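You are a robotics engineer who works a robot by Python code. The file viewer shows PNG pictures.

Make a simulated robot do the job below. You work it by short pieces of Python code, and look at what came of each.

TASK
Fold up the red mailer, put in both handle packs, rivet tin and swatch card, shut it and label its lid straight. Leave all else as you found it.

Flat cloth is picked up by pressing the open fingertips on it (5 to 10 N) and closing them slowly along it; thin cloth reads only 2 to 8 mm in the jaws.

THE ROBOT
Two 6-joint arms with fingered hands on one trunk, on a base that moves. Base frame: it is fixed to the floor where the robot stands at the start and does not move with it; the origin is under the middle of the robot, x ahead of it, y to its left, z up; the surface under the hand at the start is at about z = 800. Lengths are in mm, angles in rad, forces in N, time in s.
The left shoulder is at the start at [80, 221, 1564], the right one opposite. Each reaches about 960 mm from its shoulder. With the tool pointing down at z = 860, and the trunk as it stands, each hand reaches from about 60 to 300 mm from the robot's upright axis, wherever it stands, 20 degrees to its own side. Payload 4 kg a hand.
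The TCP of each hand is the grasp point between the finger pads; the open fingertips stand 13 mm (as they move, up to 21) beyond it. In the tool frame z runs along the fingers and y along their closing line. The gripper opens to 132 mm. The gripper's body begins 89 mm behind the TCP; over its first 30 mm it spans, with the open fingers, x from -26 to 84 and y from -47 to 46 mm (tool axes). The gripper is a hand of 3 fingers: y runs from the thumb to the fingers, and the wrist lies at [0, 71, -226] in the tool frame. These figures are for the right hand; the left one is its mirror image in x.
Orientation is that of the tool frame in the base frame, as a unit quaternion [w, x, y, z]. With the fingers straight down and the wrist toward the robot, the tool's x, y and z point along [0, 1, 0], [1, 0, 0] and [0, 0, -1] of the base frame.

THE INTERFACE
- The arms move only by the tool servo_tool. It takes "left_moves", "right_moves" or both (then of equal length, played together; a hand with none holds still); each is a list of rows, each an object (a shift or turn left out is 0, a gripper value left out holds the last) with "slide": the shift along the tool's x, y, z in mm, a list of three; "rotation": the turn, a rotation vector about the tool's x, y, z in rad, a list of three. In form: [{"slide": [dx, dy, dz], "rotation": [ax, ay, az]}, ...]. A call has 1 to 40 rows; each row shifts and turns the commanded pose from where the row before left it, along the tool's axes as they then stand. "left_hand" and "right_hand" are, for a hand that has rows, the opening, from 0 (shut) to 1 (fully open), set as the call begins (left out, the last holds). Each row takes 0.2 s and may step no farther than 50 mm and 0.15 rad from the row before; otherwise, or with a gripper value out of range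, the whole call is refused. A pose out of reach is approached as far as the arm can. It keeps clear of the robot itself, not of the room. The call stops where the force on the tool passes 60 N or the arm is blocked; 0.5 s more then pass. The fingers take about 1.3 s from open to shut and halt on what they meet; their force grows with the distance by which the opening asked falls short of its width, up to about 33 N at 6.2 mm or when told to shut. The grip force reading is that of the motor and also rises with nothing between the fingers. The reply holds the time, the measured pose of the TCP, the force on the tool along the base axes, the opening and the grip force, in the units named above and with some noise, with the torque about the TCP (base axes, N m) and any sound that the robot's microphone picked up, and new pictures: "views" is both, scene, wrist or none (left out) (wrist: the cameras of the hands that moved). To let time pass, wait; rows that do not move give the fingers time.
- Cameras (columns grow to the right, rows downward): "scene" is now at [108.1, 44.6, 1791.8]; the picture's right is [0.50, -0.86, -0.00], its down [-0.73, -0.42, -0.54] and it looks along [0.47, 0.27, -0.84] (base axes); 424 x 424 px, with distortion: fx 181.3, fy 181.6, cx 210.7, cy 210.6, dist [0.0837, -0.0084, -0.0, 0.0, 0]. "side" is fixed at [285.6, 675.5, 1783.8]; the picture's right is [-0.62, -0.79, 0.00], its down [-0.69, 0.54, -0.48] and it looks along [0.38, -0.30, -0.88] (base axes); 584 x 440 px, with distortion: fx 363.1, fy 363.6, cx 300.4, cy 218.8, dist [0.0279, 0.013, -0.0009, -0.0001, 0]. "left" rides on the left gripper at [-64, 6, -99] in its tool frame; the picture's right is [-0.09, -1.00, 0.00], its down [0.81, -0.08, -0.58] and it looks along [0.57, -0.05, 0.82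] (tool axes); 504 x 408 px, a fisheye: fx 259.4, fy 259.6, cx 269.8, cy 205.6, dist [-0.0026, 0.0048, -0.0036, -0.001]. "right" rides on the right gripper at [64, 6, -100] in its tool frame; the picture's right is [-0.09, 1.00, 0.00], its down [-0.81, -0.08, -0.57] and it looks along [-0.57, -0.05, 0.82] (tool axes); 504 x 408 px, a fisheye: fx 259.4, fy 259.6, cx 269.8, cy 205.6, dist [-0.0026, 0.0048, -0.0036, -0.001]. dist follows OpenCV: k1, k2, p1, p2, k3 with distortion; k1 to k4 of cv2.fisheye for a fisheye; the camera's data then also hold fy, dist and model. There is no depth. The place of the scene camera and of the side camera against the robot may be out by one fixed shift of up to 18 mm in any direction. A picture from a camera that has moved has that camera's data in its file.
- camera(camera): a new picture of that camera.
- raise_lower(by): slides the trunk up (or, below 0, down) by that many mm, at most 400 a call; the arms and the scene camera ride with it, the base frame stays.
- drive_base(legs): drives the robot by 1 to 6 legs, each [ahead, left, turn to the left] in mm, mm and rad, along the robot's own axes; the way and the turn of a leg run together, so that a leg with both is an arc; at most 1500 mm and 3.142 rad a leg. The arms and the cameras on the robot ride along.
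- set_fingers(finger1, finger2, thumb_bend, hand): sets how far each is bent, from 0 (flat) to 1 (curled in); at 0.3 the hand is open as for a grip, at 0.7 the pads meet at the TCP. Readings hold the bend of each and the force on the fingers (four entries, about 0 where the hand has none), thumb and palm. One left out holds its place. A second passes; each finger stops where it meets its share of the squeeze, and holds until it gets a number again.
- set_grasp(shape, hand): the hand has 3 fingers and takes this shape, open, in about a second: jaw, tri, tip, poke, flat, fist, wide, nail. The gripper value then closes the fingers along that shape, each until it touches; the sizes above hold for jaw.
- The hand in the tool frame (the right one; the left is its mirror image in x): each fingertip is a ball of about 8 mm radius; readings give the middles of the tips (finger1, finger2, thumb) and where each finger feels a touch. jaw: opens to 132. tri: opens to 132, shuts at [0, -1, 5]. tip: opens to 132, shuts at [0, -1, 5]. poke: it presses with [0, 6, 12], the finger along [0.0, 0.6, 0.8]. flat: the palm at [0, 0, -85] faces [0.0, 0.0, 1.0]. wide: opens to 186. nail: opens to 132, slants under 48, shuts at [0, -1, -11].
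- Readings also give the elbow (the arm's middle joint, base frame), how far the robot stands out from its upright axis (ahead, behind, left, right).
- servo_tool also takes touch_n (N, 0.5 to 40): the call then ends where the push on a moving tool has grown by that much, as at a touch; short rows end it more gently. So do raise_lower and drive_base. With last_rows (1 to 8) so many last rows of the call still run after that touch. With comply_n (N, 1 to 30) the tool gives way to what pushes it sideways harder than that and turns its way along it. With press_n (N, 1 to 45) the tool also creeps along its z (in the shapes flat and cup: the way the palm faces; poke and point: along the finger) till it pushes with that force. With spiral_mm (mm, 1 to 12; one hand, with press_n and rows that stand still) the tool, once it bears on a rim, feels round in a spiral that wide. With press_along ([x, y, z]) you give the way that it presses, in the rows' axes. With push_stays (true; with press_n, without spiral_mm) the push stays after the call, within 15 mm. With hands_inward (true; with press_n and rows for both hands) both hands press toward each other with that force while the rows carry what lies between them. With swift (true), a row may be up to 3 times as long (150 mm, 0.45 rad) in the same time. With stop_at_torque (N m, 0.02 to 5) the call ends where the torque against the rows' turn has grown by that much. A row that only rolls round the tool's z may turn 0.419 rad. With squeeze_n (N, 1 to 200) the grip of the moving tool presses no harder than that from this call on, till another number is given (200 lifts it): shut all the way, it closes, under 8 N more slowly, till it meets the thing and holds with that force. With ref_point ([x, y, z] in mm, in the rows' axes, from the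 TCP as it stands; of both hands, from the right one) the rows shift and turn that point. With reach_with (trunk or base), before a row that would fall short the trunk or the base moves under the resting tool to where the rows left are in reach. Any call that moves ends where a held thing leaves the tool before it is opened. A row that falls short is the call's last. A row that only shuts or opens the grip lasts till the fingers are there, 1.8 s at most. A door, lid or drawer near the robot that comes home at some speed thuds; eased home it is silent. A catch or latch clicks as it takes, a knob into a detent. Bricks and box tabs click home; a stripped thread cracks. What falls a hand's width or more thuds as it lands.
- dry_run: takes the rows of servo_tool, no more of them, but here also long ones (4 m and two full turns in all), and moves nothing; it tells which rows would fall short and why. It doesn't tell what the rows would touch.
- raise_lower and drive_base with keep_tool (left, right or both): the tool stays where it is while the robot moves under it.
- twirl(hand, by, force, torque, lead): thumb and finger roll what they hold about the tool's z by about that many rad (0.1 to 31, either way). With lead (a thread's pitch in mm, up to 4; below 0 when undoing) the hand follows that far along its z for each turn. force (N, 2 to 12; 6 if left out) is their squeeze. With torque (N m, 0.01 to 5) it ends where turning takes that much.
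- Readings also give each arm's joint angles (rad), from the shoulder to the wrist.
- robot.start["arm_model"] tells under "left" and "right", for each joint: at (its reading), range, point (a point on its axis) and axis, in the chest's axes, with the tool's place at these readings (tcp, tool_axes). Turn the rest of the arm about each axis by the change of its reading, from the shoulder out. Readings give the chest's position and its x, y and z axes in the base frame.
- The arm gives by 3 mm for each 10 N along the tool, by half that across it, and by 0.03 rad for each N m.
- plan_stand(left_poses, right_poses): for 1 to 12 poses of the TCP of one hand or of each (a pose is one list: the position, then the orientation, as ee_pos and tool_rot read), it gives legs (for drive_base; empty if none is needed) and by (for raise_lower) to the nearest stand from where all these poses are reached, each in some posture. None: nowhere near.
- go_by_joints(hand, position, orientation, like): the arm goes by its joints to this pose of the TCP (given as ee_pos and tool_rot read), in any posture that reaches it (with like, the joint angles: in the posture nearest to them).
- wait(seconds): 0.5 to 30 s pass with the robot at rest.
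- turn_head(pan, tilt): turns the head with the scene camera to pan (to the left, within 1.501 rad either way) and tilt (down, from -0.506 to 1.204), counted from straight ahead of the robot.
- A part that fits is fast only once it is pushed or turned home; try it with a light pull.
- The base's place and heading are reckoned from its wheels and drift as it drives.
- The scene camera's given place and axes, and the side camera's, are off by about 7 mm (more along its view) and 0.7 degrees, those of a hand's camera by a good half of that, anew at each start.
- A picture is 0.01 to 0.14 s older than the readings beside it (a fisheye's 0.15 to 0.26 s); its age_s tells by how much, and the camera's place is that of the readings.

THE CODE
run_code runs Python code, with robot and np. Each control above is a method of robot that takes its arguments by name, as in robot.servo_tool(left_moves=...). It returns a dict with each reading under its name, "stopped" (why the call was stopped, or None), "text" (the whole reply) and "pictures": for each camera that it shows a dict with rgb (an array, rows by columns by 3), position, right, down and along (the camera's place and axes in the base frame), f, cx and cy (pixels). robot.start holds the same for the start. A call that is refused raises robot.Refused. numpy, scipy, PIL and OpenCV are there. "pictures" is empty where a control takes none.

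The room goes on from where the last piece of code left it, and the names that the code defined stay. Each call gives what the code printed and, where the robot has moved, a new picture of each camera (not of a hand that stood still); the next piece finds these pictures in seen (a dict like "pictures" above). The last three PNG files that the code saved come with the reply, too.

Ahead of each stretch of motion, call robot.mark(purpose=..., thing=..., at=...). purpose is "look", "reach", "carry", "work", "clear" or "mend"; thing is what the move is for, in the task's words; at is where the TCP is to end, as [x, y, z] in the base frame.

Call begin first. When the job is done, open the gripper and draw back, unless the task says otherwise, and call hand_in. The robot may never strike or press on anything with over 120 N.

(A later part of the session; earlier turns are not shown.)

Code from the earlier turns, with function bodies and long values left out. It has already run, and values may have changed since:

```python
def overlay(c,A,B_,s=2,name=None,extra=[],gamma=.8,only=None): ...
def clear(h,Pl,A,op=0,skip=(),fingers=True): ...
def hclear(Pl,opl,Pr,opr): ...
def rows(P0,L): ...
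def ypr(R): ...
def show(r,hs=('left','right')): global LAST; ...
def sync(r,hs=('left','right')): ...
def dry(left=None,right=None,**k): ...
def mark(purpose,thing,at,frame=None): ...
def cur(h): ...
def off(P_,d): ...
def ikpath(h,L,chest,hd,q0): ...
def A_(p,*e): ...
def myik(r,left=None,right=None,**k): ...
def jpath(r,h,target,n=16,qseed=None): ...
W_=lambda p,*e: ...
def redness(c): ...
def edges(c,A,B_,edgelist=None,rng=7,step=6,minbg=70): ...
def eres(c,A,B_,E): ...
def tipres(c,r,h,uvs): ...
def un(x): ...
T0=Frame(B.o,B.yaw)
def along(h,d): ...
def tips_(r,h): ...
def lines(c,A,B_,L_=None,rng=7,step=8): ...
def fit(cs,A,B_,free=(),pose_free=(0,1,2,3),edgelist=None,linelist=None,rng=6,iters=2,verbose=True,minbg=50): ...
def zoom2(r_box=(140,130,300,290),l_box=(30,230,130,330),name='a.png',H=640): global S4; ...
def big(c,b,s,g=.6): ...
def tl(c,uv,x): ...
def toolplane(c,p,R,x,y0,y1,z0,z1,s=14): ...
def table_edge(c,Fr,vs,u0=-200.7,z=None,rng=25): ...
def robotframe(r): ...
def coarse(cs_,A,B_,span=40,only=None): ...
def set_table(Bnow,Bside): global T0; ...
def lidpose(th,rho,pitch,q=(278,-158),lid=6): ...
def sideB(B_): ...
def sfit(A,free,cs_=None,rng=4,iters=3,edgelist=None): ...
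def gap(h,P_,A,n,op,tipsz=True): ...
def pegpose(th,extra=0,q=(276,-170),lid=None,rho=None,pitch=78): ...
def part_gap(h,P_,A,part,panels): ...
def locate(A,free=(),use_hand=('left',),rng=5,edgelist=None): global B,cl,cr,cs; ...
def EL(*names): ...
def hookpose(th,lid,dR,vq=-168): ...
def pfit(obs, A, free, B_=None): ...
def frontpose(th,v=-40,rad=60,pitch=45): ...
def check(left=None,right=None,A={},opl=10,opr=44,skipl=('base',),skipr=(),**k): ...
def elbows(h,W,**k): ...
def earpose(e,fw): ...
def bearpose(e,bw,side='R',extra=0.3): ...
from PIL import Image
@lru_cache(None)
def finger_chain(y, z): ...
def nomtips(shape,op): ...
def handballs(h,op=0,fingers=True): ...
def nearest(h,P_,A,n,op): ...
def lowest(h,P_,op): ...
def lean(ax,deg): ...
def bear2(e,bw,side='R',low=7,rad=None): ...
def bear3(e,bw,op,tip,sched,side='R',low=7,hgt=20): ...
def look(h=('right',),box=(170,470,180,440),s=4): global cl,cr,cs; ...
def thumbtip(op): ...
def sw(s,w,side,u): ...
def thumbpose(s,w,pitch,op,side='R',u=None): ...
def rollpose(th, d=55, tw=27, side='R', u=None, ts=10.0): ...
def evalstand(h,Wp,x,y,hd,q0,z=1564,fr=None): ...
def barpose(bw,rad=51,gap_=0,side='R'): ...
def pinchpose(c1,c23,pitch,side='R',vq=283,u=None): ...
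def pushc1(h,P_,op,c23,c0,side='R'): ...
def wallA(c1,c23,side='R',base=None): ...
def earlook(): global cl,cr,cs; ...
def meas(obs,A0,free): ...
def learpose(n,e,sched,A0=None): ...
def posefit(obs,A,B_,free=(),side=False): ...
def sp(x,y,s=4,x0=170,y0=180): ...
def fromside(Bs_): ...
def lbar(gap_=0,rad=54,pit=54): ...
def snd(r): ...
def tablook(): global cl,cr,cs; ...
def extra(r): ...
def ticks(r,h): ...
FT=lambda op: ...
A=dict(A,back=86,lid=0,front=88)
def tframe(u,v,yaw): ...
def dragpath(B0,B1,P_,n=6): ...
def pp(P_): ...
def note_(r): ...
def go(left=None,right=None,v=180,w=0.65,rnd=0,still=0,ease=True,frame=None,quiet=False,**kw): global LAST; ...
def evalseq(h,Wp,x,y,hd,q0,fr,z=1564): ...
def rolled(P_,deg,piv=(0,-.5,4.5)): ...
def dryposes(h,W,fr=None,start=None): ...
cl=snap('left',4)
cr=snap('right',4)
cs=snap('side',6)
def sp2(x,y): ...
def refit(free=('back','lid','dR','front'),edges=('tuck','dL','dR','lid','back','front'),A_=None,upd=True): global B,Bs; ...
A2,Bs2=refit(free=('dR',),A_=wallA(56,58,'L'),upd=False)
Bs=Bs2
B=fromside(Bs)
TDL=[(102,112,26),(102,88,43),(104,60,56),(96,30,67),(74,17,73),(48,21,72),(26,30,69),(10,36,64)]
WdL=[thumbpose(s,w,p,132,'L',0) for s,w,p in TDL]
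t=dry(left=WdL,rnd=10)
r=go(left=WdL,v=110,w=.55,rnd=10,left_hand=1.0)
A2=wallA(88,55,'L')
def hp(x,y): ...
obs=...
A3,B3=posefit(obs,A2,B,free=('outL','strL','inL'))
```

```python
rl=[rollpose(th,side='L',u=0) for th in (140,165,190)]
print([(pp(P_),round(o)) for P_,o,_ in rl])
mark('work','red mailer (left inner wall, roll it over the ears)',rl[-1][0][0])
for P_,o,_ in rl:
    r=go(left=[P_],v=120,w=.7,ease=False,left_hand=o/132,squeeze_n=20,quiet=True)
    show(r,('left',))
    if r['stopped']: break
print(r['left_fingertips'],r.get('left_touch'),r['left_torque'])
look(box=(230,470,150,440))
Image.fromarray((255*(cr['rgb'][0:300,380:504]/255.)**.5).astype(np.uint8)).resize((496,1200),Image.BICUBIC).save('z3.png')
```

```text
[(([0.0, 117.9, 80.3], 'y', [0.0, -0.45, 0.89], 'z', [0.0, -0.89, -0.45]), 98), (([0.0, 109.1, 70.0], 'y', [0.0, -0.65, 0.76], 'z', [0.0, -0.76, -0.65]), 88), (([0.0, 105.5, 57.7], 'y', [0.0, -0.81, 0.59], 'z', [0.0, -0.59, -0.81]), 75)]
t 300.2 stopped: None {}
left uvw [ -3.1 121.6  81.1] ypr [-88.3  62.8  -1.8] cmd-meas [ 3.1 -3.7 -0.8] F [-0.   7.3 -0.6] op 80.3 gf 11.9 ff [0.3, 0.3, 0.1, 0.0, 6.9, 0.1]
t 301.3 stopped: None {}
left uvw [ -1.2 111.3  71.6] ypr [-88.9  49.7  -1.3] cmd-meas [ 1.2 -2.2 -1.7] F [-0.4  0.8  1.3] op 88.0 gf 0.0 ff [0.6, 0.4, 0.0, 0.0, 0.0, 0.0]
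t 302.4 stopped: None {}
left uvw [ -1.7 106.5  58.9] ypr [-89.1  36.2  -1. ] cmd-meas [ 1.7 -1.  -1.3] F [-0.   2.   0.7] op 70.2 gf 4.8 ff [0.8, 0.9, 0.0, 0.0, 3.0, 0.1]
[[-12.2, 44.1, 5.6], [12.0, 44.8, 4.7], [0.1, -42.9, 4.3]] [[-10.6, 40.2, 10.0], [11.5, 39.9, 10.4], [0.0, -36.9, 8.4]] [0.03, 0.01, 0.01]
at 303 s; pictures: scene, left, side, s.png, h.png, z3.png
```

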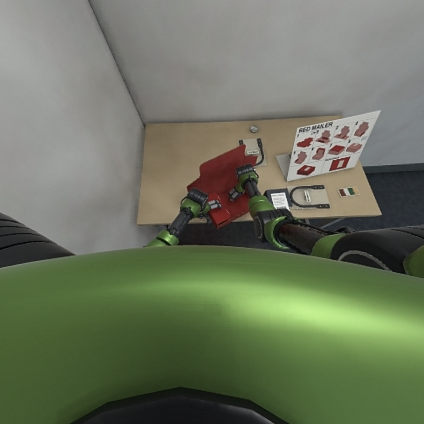

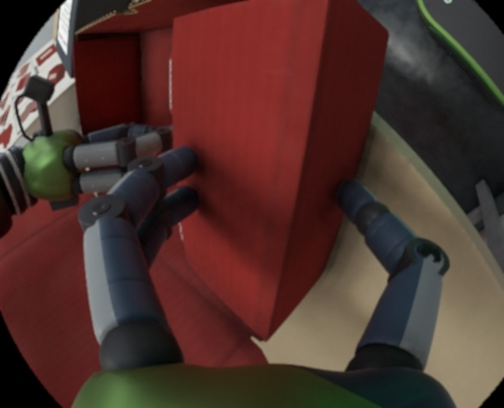

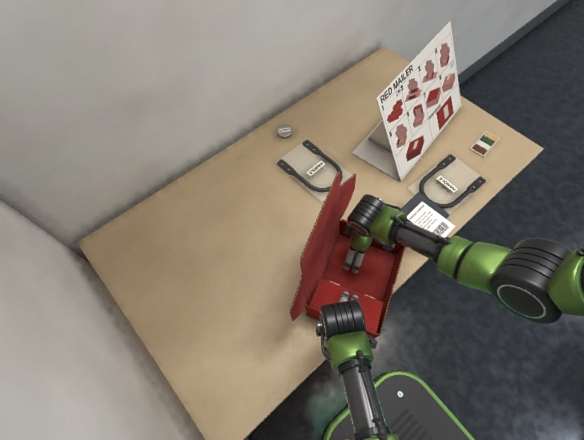

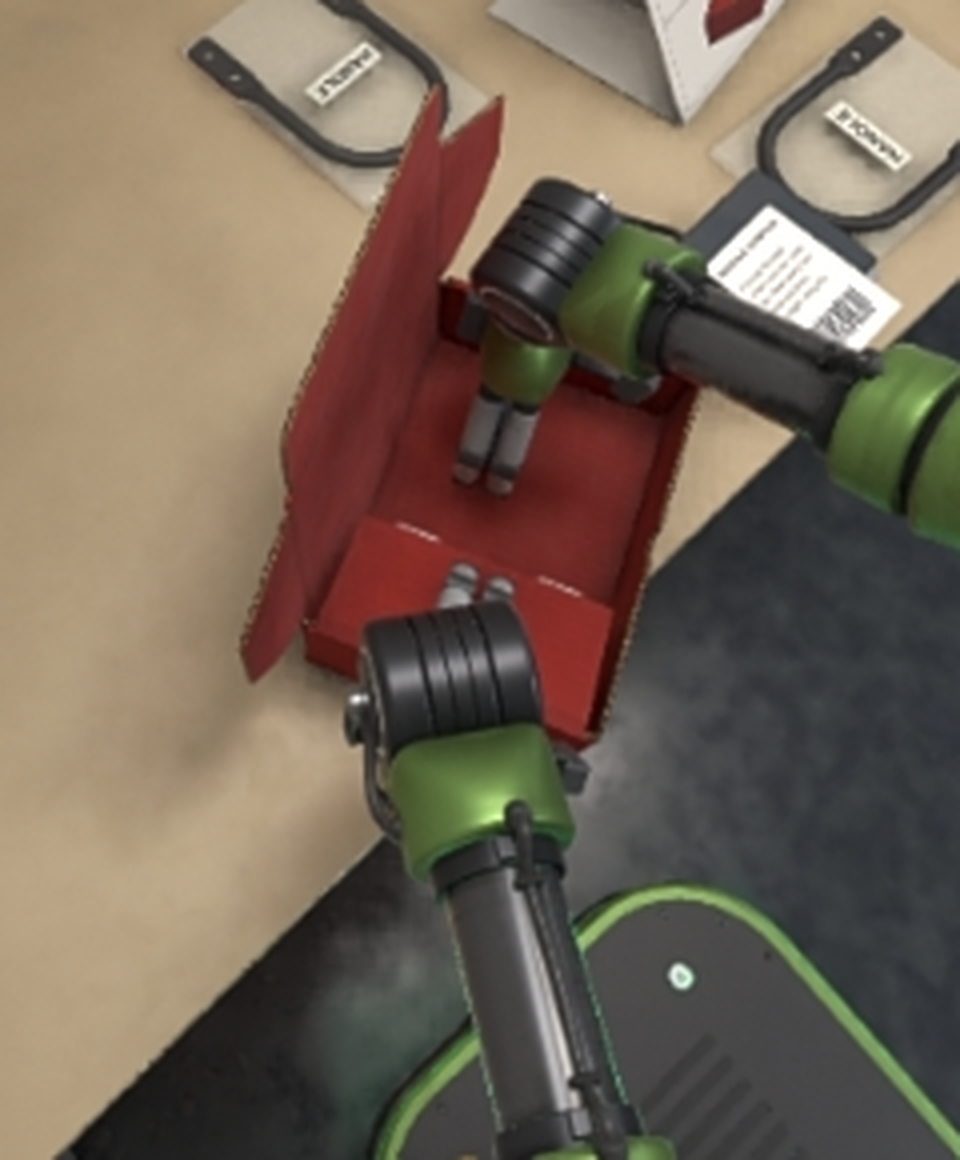

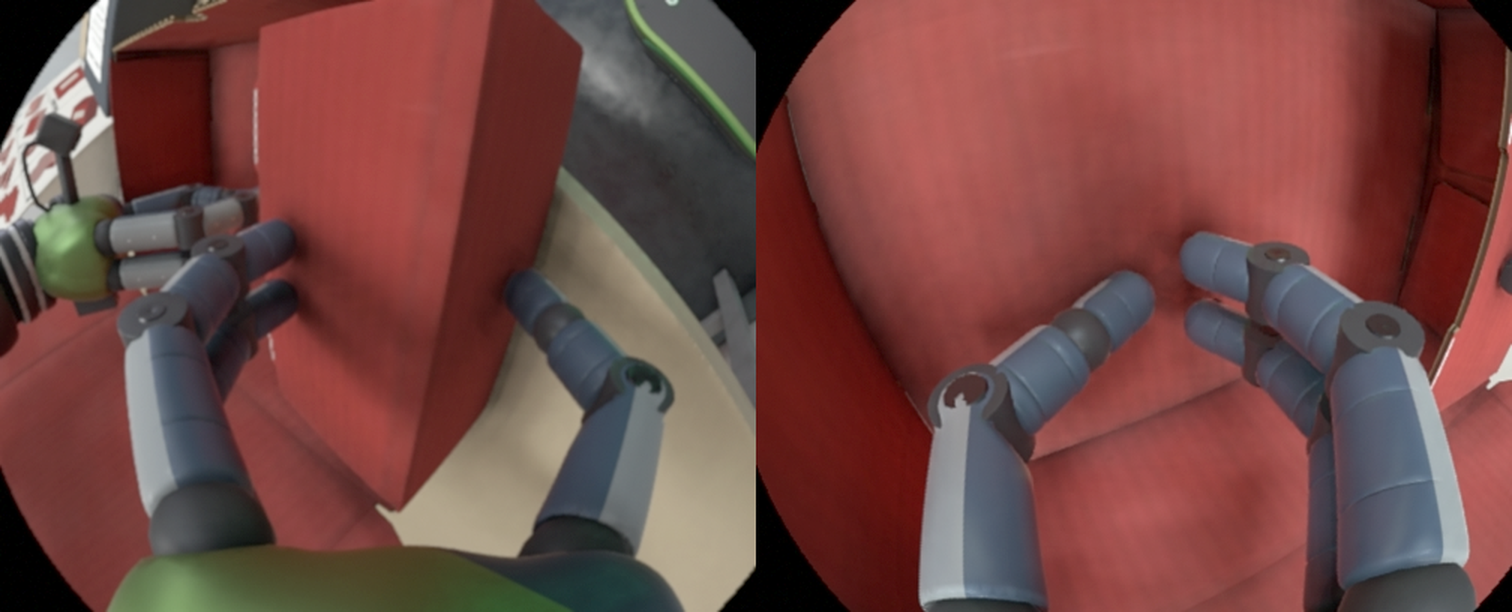

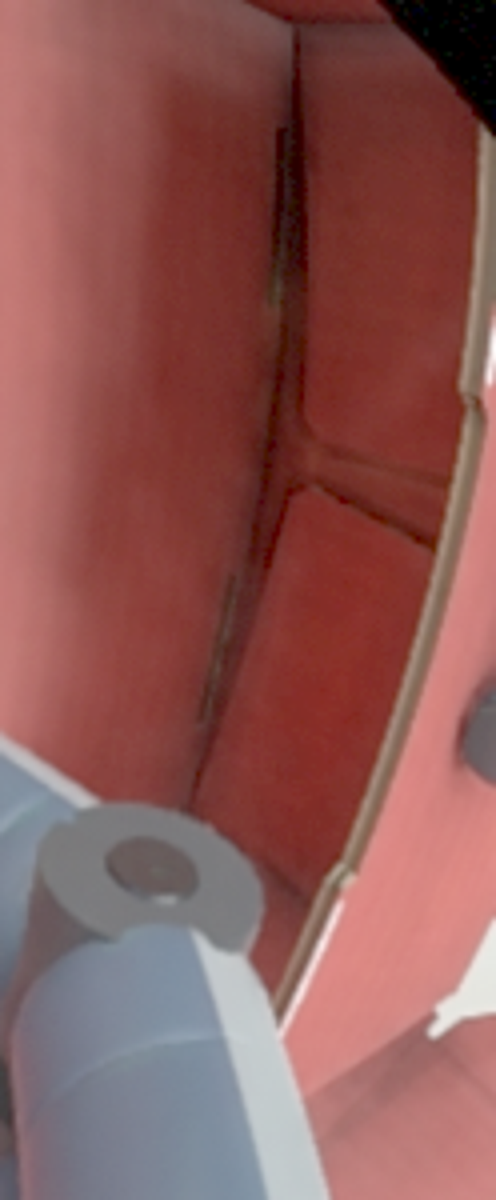

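```python
rl=[rollpose(th,side='L',u=0) for th in (215,238)]
print([(pp(P_),round(o),hclear(P_,o,cur('right'),8)) for P_,o,_ in rl])
mark('work','red mailer (left inner wall, roll it down)',rl[-1][0][0])
for P_,o,_ in rl:
    r=go(left=[P_],v=100,w=.6,ease=False,left_hand=o/132,squeeze_n=20,quiet=True)
    show(r,('left',))
    if r['stopped']: break
print(r['left_fingertips'],r.get('left_touch'),r['left_torque'])
look(box=(230,470,150,440))
Image.fromarray((255*(cr['rgb'][0:300,380:504]/255.)**.5).astype(np.uint8)).resize((496,1200),Image.BICUBIC).save('z3.png')
```

```text
[(([0.0, 107.3, 46.2], 'y', [0.0, -0.91, 0.41], 'z', [0.0, -0.41, -0.91]), 58, (71, 'f1d', 'f1p')), (([0.0, 113.1, 37.3], 'y', [0.0, -0.98, 0.22], 'z', [0.0, -0.22, -0.98]), 40, (54, 'wrist', 'wrist'))]
t 303.6 stopped: None {}
left uvw [ -2.2 108.4  49. ] ypr [-89.5  24.4  -0.8] cmd-meas [ 2.2 -1.1 -2.9] F [0.4 2.9 4.1] op 55.0 gf 4.9 ff [1.3, 1.7, 0.0, 0.1, 5.0, 0.0]
t 304.6 stopped: None {}
left uvw [ -3.4 113.4  39.2] ypr [-89.9  12.9  -0.9] cmd-meas [ 3.4 -0.3 -1.9] F [ 1.1 -1.1  1.4] op 43.5 gf 4.8 ff [1.4, 1.4, 0.0, 0.0, 1.5, 0.1]
[[-12.2, 31.3, 5.0], [12.4, 30.6, 4.9], [0.3, -28.6, 2.8]] [[-10.7, 24.4, 7.6], [12.8, 24.8, 7.6], [0.0, -20.1, 5.0]] [-0.03, -0.05, 0.03]
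at 305 s; pictures: scene, left, side, s.png, h.png, z3.png
```

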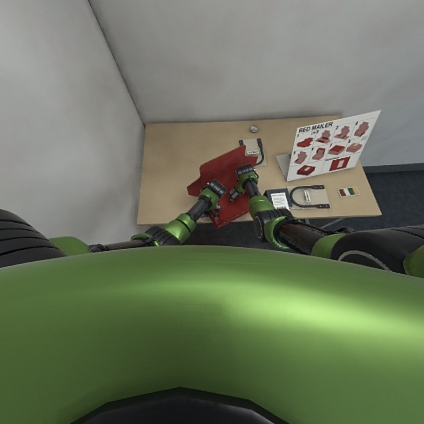

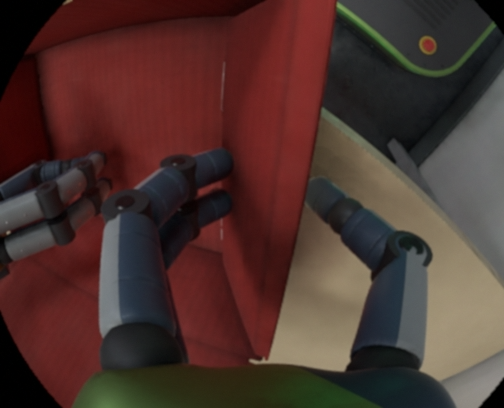

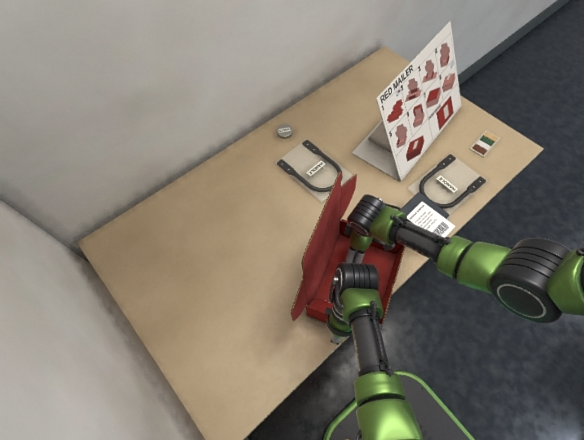

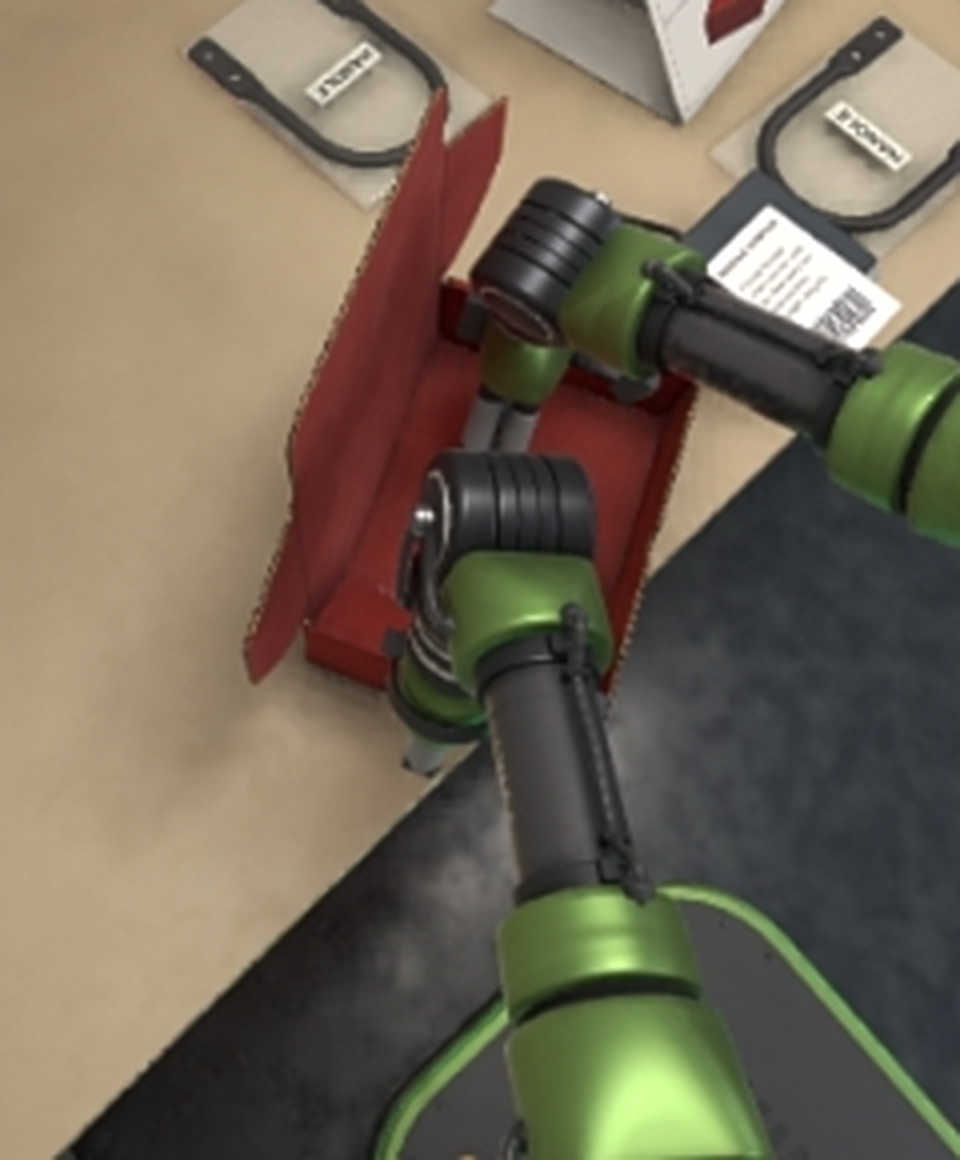

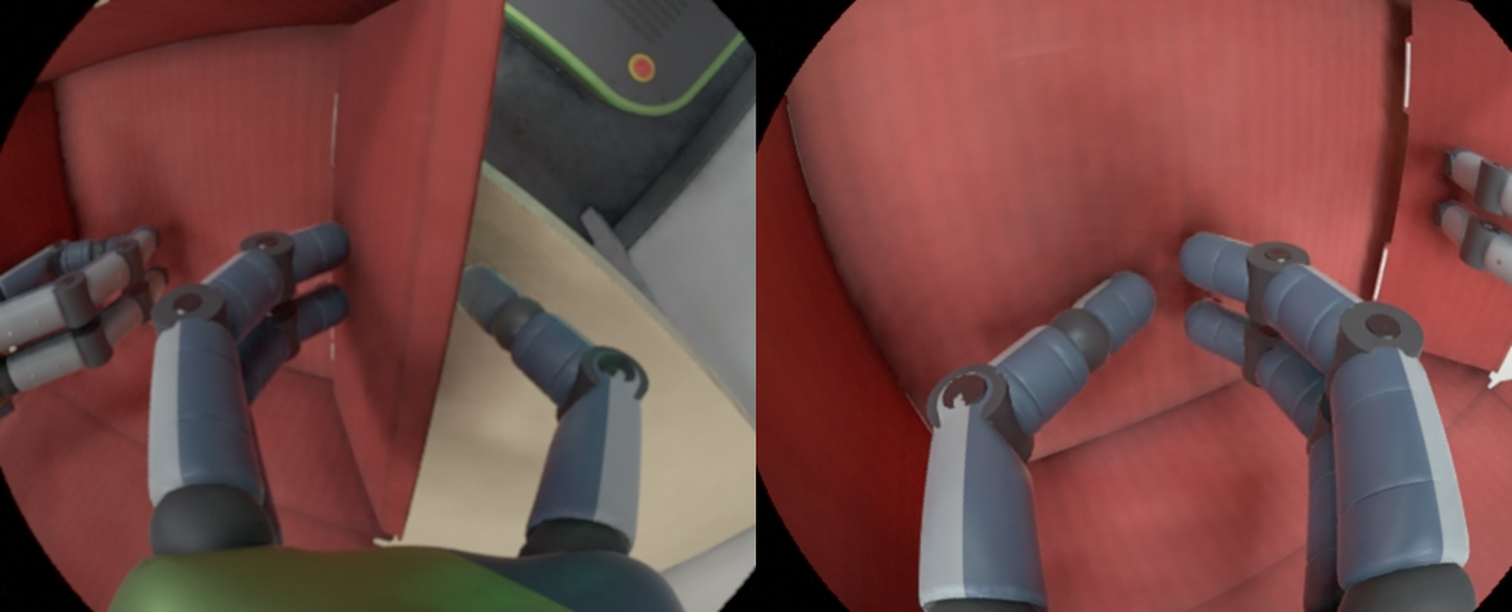

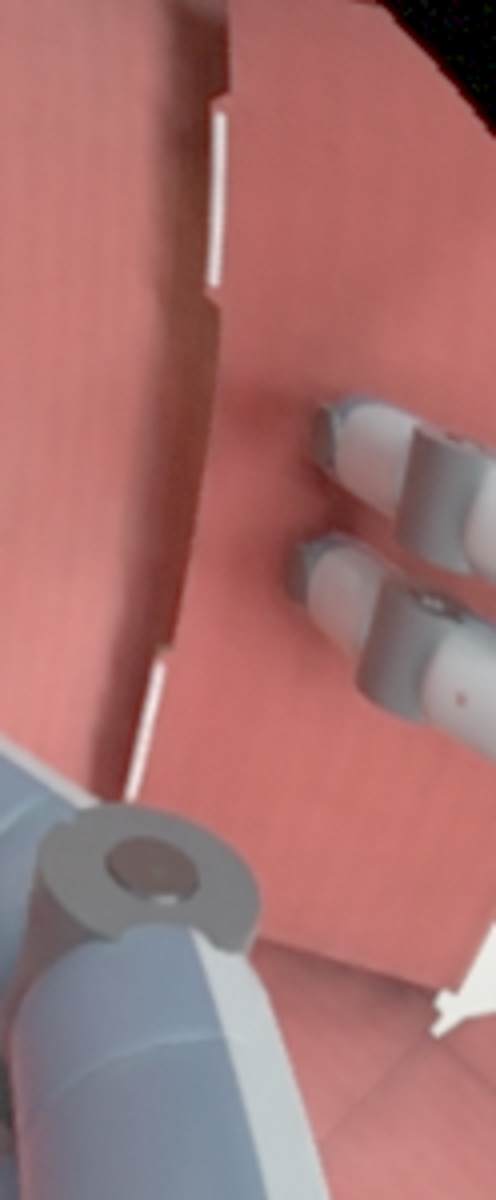

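```python
P1,o1,_=rollpose(252,side='L',u=0)
Pf=A_((0,126,31),-90,3,0)
print(hclear(Pf,8,cur('right'),8)); t=dry(left=[P1,Pf]); print(t); assert 'every row' in t
mark('work','red mailer (left inner wall, press it out against the ears)',Pf[0])
r=go(left=[P1,Pf],v=35,w=.4,rnd=3,ease=False,still=4,left_hand=0,squeeze_n=20)
print(r['left_fingertips'],r.get('left_touch'),r['left_torque'])
look(box=(230,470,150,440))
Image.fromarray((255*(cr['rgb'][0:300,380:504]/255.)**.5).astype(np.uint8)).resize((496,1200),Image.BICUBIC).save('z3.png')
```

```text
(26, 'wrist', 'wrist')
every row is in reach
left fingertips at the last pose, as now bent (base frame): [[386.0, 423.0, 831.0], [407.0, 434.0, 830.0], [372.0, 473.0, 830.0]]
t 307.1 stopped: None {}
left uvw [ -3.3 123.1  33.9] ypr [-89.8   3.8  -1. ] cmd-meas [ 3.3  2.9 -2.9] F [-1.3 -4.8  3.8] op 25.6 gf 19.8 ff [10.4, 9.1, 0.0, 0.1, 12.9, 0.1]
right uvw [ 19.8 -39.3  19.6] ypr [90.7 25.3  0.2] cmd-meas [-3.4  0.6  0.4] F [-1.8 -1.  23.9] op 6.6 gf 0.2 ff [0.0, 0.1, 0.1, 0.0, 24.2, 0.0]
[[-12.1, 19.6, 3.7], [12.5, 20.2, 4.1], [-0.3, -15.7, 2.5]] [[-11.4, 15.4, 4.1], [11.8, 15.4, 5.2], [0.2, -9.8, 2.0]] [-0.23, -0.1, 0.03]
at 307 s; pictures: scene, left, side, s.png, h.png, z3.png
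```

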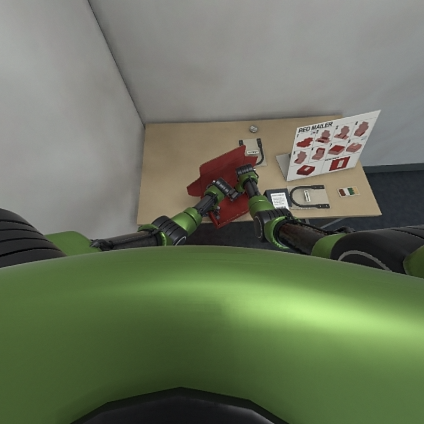

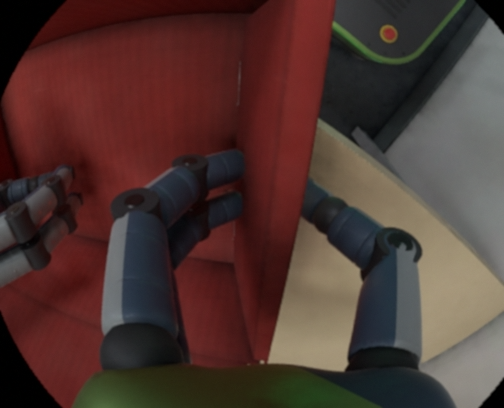

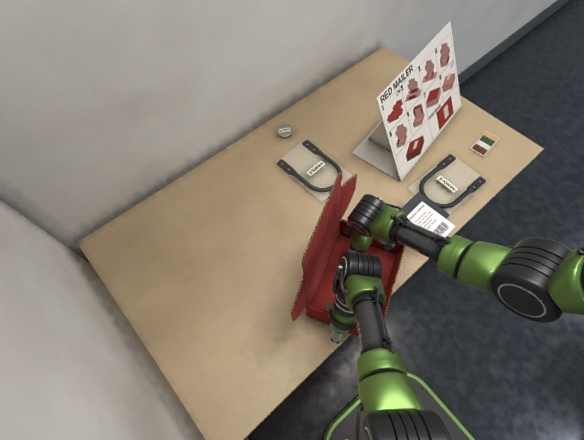

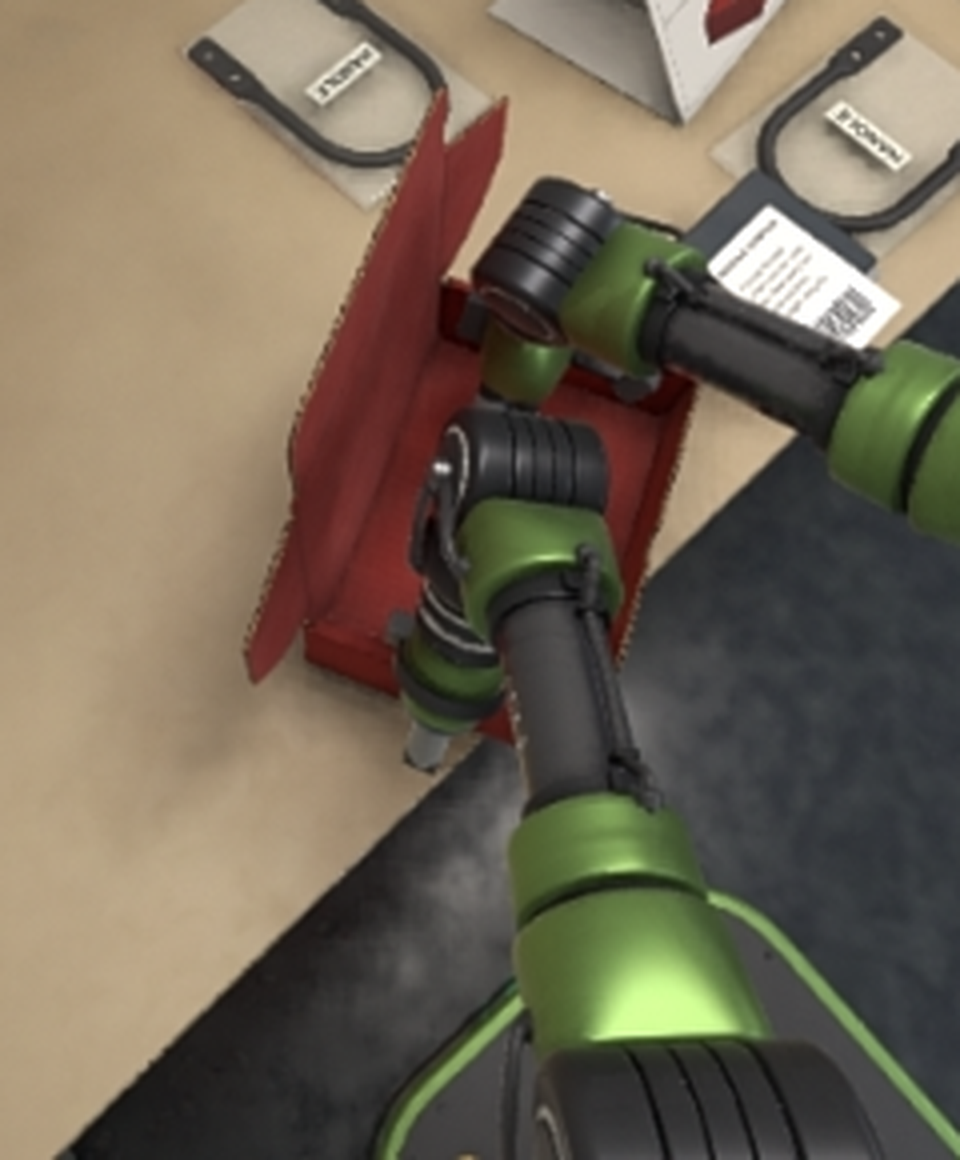

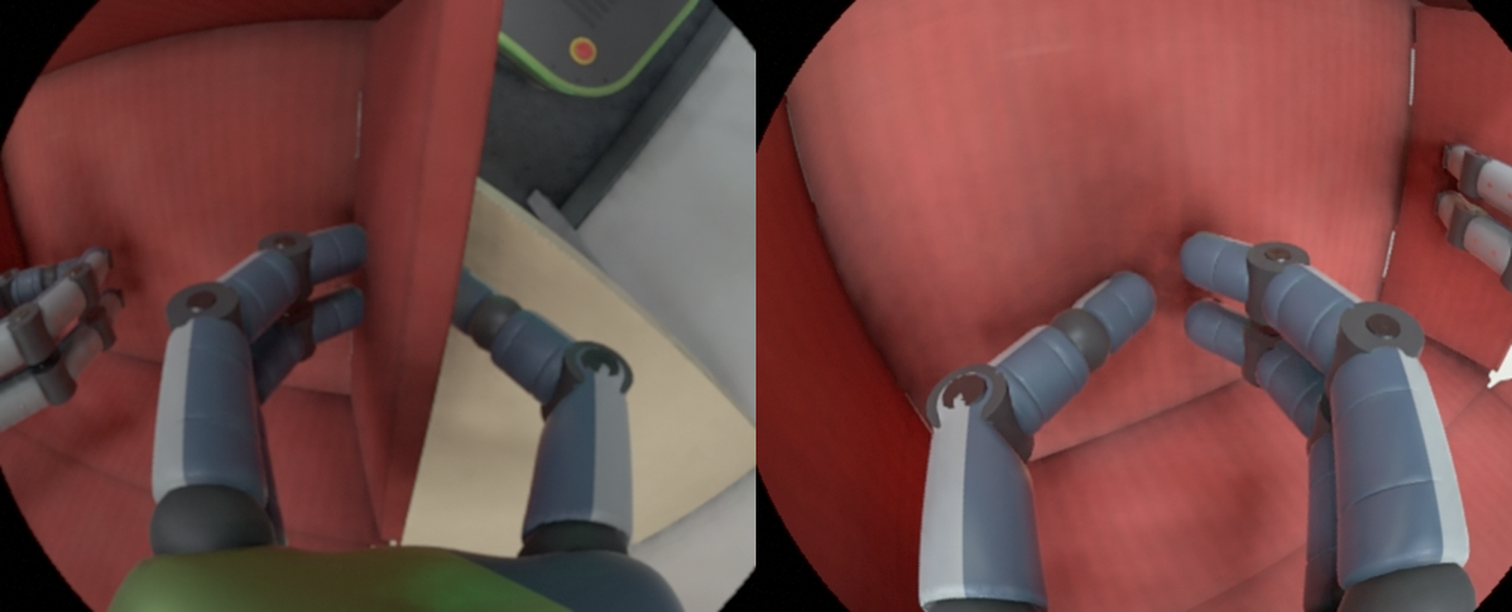

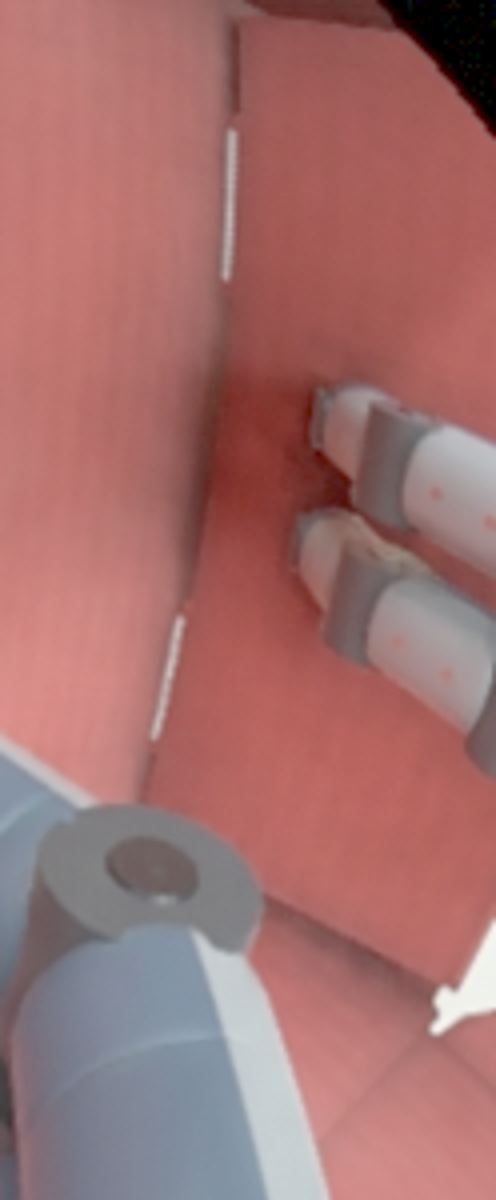

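```python
Pf=A_((0,126,35),-90,3,0)
r=go(left=[Pf],v=15,w=.4,ease=False,still=6,left_hand=0,squeeze_n=33)
print(r['left_fingertips'],r.get('left_touch'),r['left_torque'])
look(box=(230,470,150,440))
Image.fromarray((255*(cr['rgb'][0:300,380:504]/255.)**.5).astype(np.uint8)).resize((496,1200),Image.BICUBIC).save('z3.png')
```

```text
t 309.0 stopped: None {}
left uvw [ -1.7 128.5  33.3] ypr [-89.8   3.   -0.9] cmd-meas [ 1.7 -2.5  1.7] F [ 0.1  2.1 -0.4] op 15.4 gf 33.2 ff [10.8, 10.9, 0.0, 0.0, 24.2, 0.1]
right uvw [ 21.1 -38.6  20.2] ypr [90.7 25.2  0.3] cmd-meas [-4.7 -0.1 -0.2] F [-2.4 -0.6 24.6] op 9.3 gf 0.1 ff [0.1, 0.0, 0.1, 0.0, 24.0, 0.0]
[[-12.4, 11.2, 3.4], [11.5, 11.4, 3.7], [-0.3, -10.0, 1.1]] [[-12.2, 4.5, 1.4], [12.2, 4.6, 2.0], [-0.6, -3.9, 1.4]] [-0.06, -0.02, -0.02]
at 309 s; pictures: scene, left, side, s.png, h.png, z3.png
```

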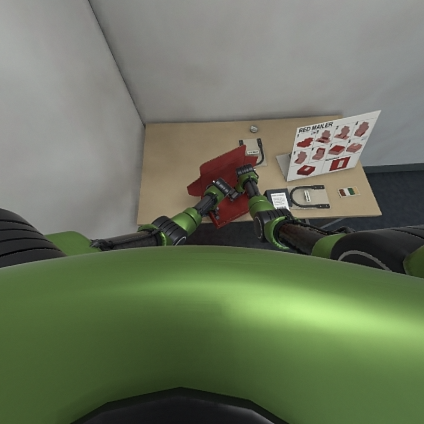

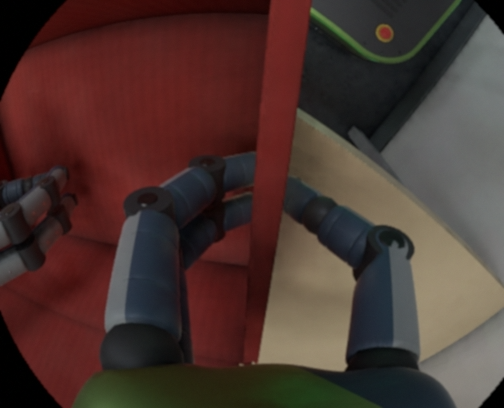

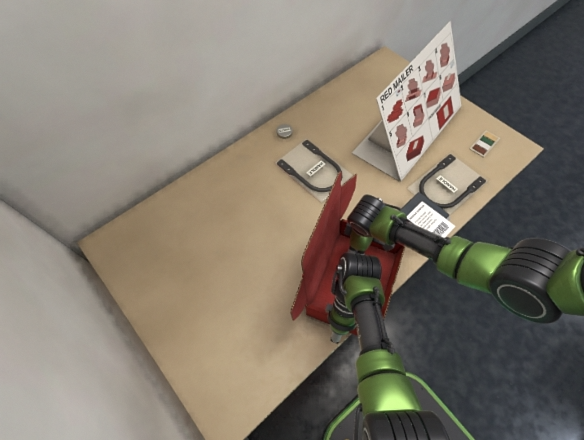

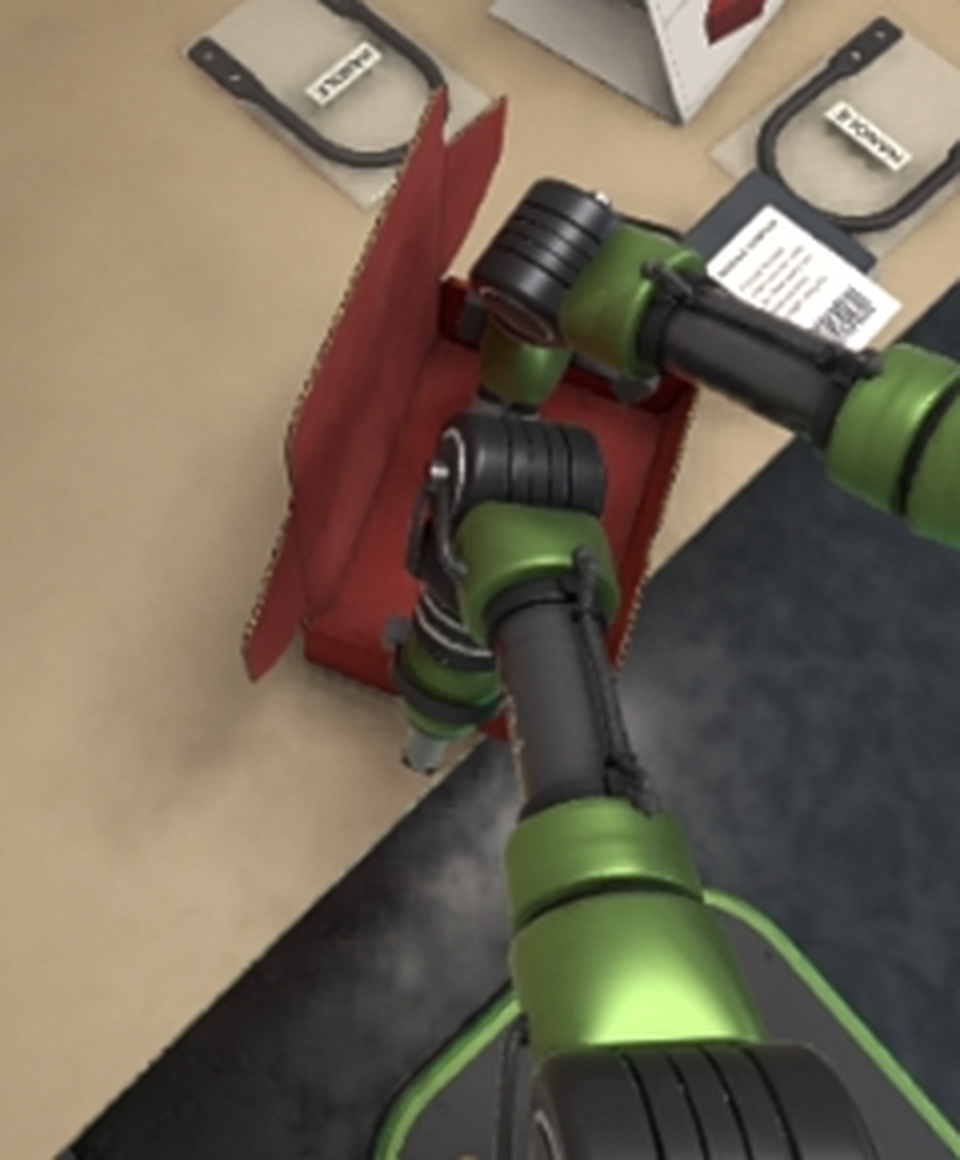

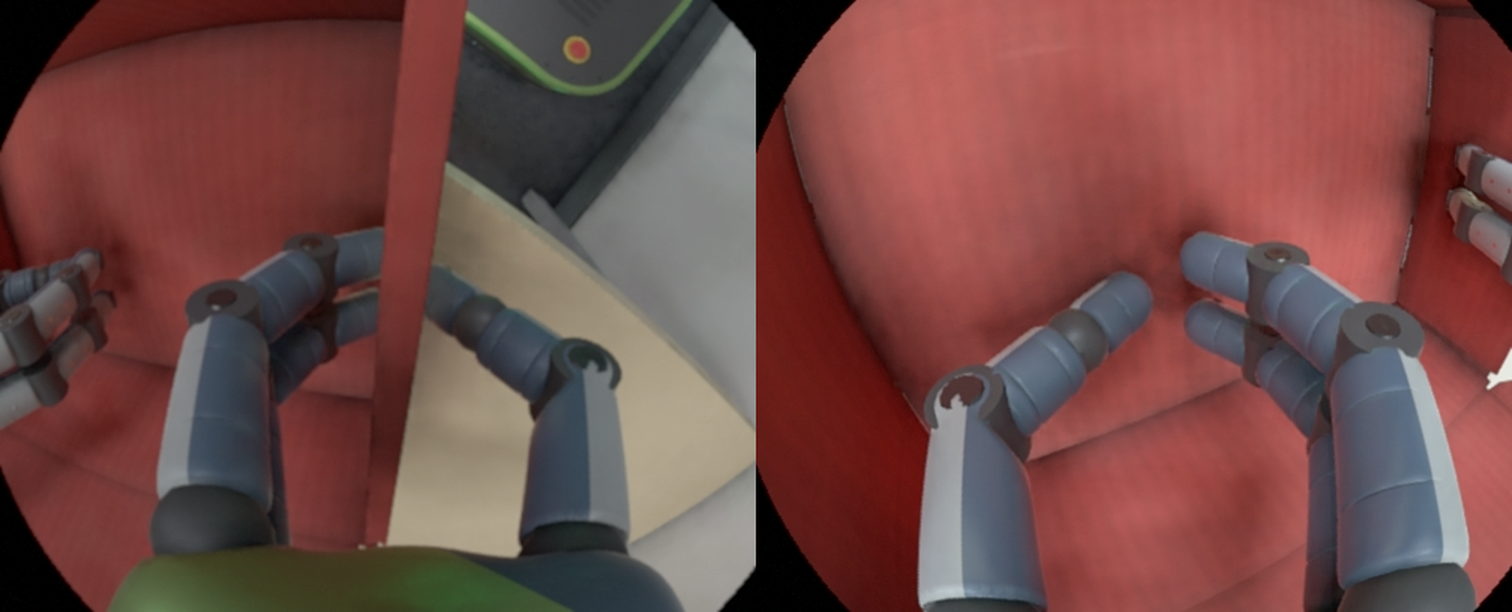

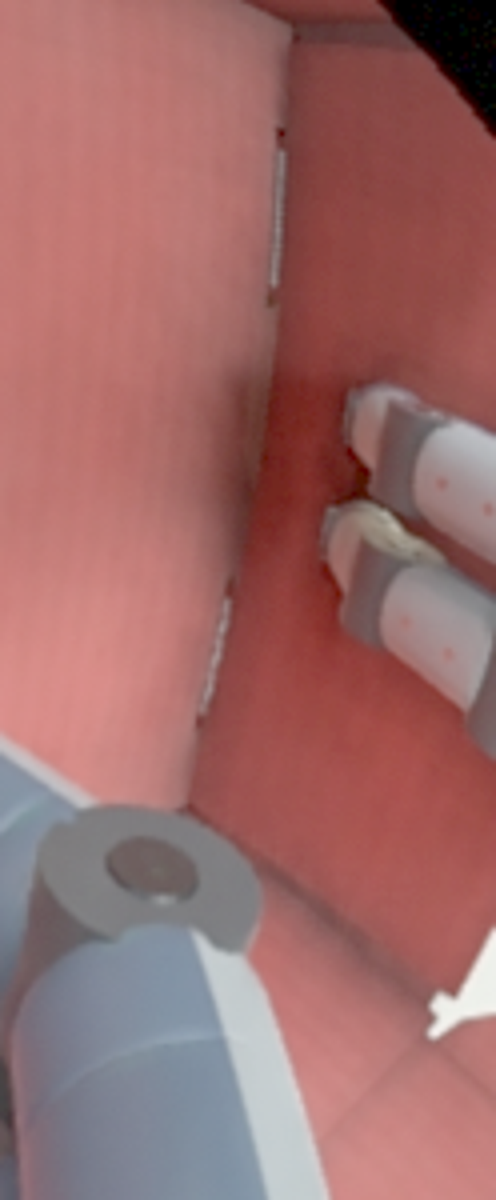

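```python
print(r['text'])
mark('work','red mailer (left wall, press its tabs home)',Pf[0])
r=go(left=[cur('left')],still=8,press_n=28,press_along=list(cur('left')[1].T@np.array([0,0,-1.])))
print(r['left_fingertips'],r.get('left_touch'),r['left_torque'],r.get('left_mean force'))
cr0=cr
look(box=(230,470,150,440))
Image.fromarray(np.hstack([(255*(c['rgb'][0:220,420:470]/255.)**.5).astype(np.uint8) for c in (cr0,cr)])).resize((600,1320),Image.BICUBIC).save('z3.png')
```

```text
time_s: 309.0
left_ee_pos: [383.5, 452.6, 835.6]
left_tool_rot: [0.027, 0.967, 0.254, -0.001]
left_ft_force: [-1.0, 1.9, -0.4]
left_mean force: [-0.31, -0.95, -0.37]
left_torque: [-0.06, -0.02, -0.02]
left_grip_width: 15.4
left_grip_force: 33.2
left_shape: jaw
left_bend: [0.7, 0.7, 0.67]
left_finger forces: [10.8, 10.9, 0.0, 0.0, 24.2, 0.1]
left_fingertips: [[-12.4, 11.2, 3.4], [11.5, 11.4, 3.7], [-0.3, -10.0, 1.1]]
left_touch: [[-12.2, 4.5, 1.4], [12.2, 4.6, 2.0], [-0.6, -3.9, 1.4]]
left_joint angles: [-0.628, 0.319, 0.0, 0.897, -0.248, -1.813, -0.421]
left_elbow: [166.7, 584.2, 1218.0]
right_ee_pos: [485.2, 318.1, 822.5]
right_tool_rot: [-0.059, -0.253, 0.943, 0.21]
right_ft_force: [-1.8, -1.7, 24.6]
right_mean force: [-1.79, -1.44, 23.74]
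right_still pressing with: 24
right_torque: [-0.14, -0.13, -0.04]
right_grip_width: 9.3
right_grip_force: 0.1
right_shape: jaw
right_bend: [0.68, 0.68, 0.67]
right_finger forces: [0.1, 0.0, 0.1, 0.0, 24.0, 0.0]
right_fingertips: [[12.7, 12.0, 5.1], [-12.5, 12.2, 4.8], [0.1, -14.0, 4.6]]
right_touch: [-, -, [-2.9, -14.9, 13.6]]
right_joint angles: [-0.127, 0.344, 0.0, 0.829, -0.271, -1.089, -1.855]
right_elbow: [204.8, 251.2, 1223.6]
left joints allow a turn about the tool's z of: [2.443, -3.491]
trunk travel left (down, up): [-817.0, 23.0]
robot x, y, heading: [-36.4, 454.5, -0.001]
stands out: [596.0, 290.0, 321.0, 301.0]
chest position: [-36.8, 453.8, 1564.7]
chest axes: [[1.0, 0.0004, -0.0003], [-0.0004, 1.0, -0.0002], [0.0003, 0.0002, 1.0]]
head pan, tilt: [0.0, 1.203]
  >> ['heard: click, click']
t 310.9 stopped: None {'heard': 'click, click'}
left uvw [ -2.1 127.5  32. ] ypr [-89.7   3.   -0.7] cmd-meas [ 2.1 -1.5  3. ] F [-2.4  7.5 27.6] op 18.6 gf 33.3 ff [14.5, 14.7, 0.0, 0.0, 36.8, 0.0]
right uvw [ 21.1 -38.6  20.5] ypr [90.8 24.9  0.1] cmd-meas [-4.7 -0.1 -0.5] F [ 0.4 -2.9 21.9] op 7.7 gf 0.0 ff [0.0, 0.0, 0.0, 0.1, 21.7, 0.0]
[[-11.8, 10.2, 1.8], [11.9, 9.3, 2.7], [0.5, -10.0, 0.4]] [[-11.9, 4.5, 3.0], [12.2, 5.5, 0.5], [0.0, -3.5, 0.0]] [-0.03, -0.02, -0.01] [-4.27, 5.22, 20.8]
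at 311 s; pictures: scene, left, side, s.png, h.png, z3.png
```

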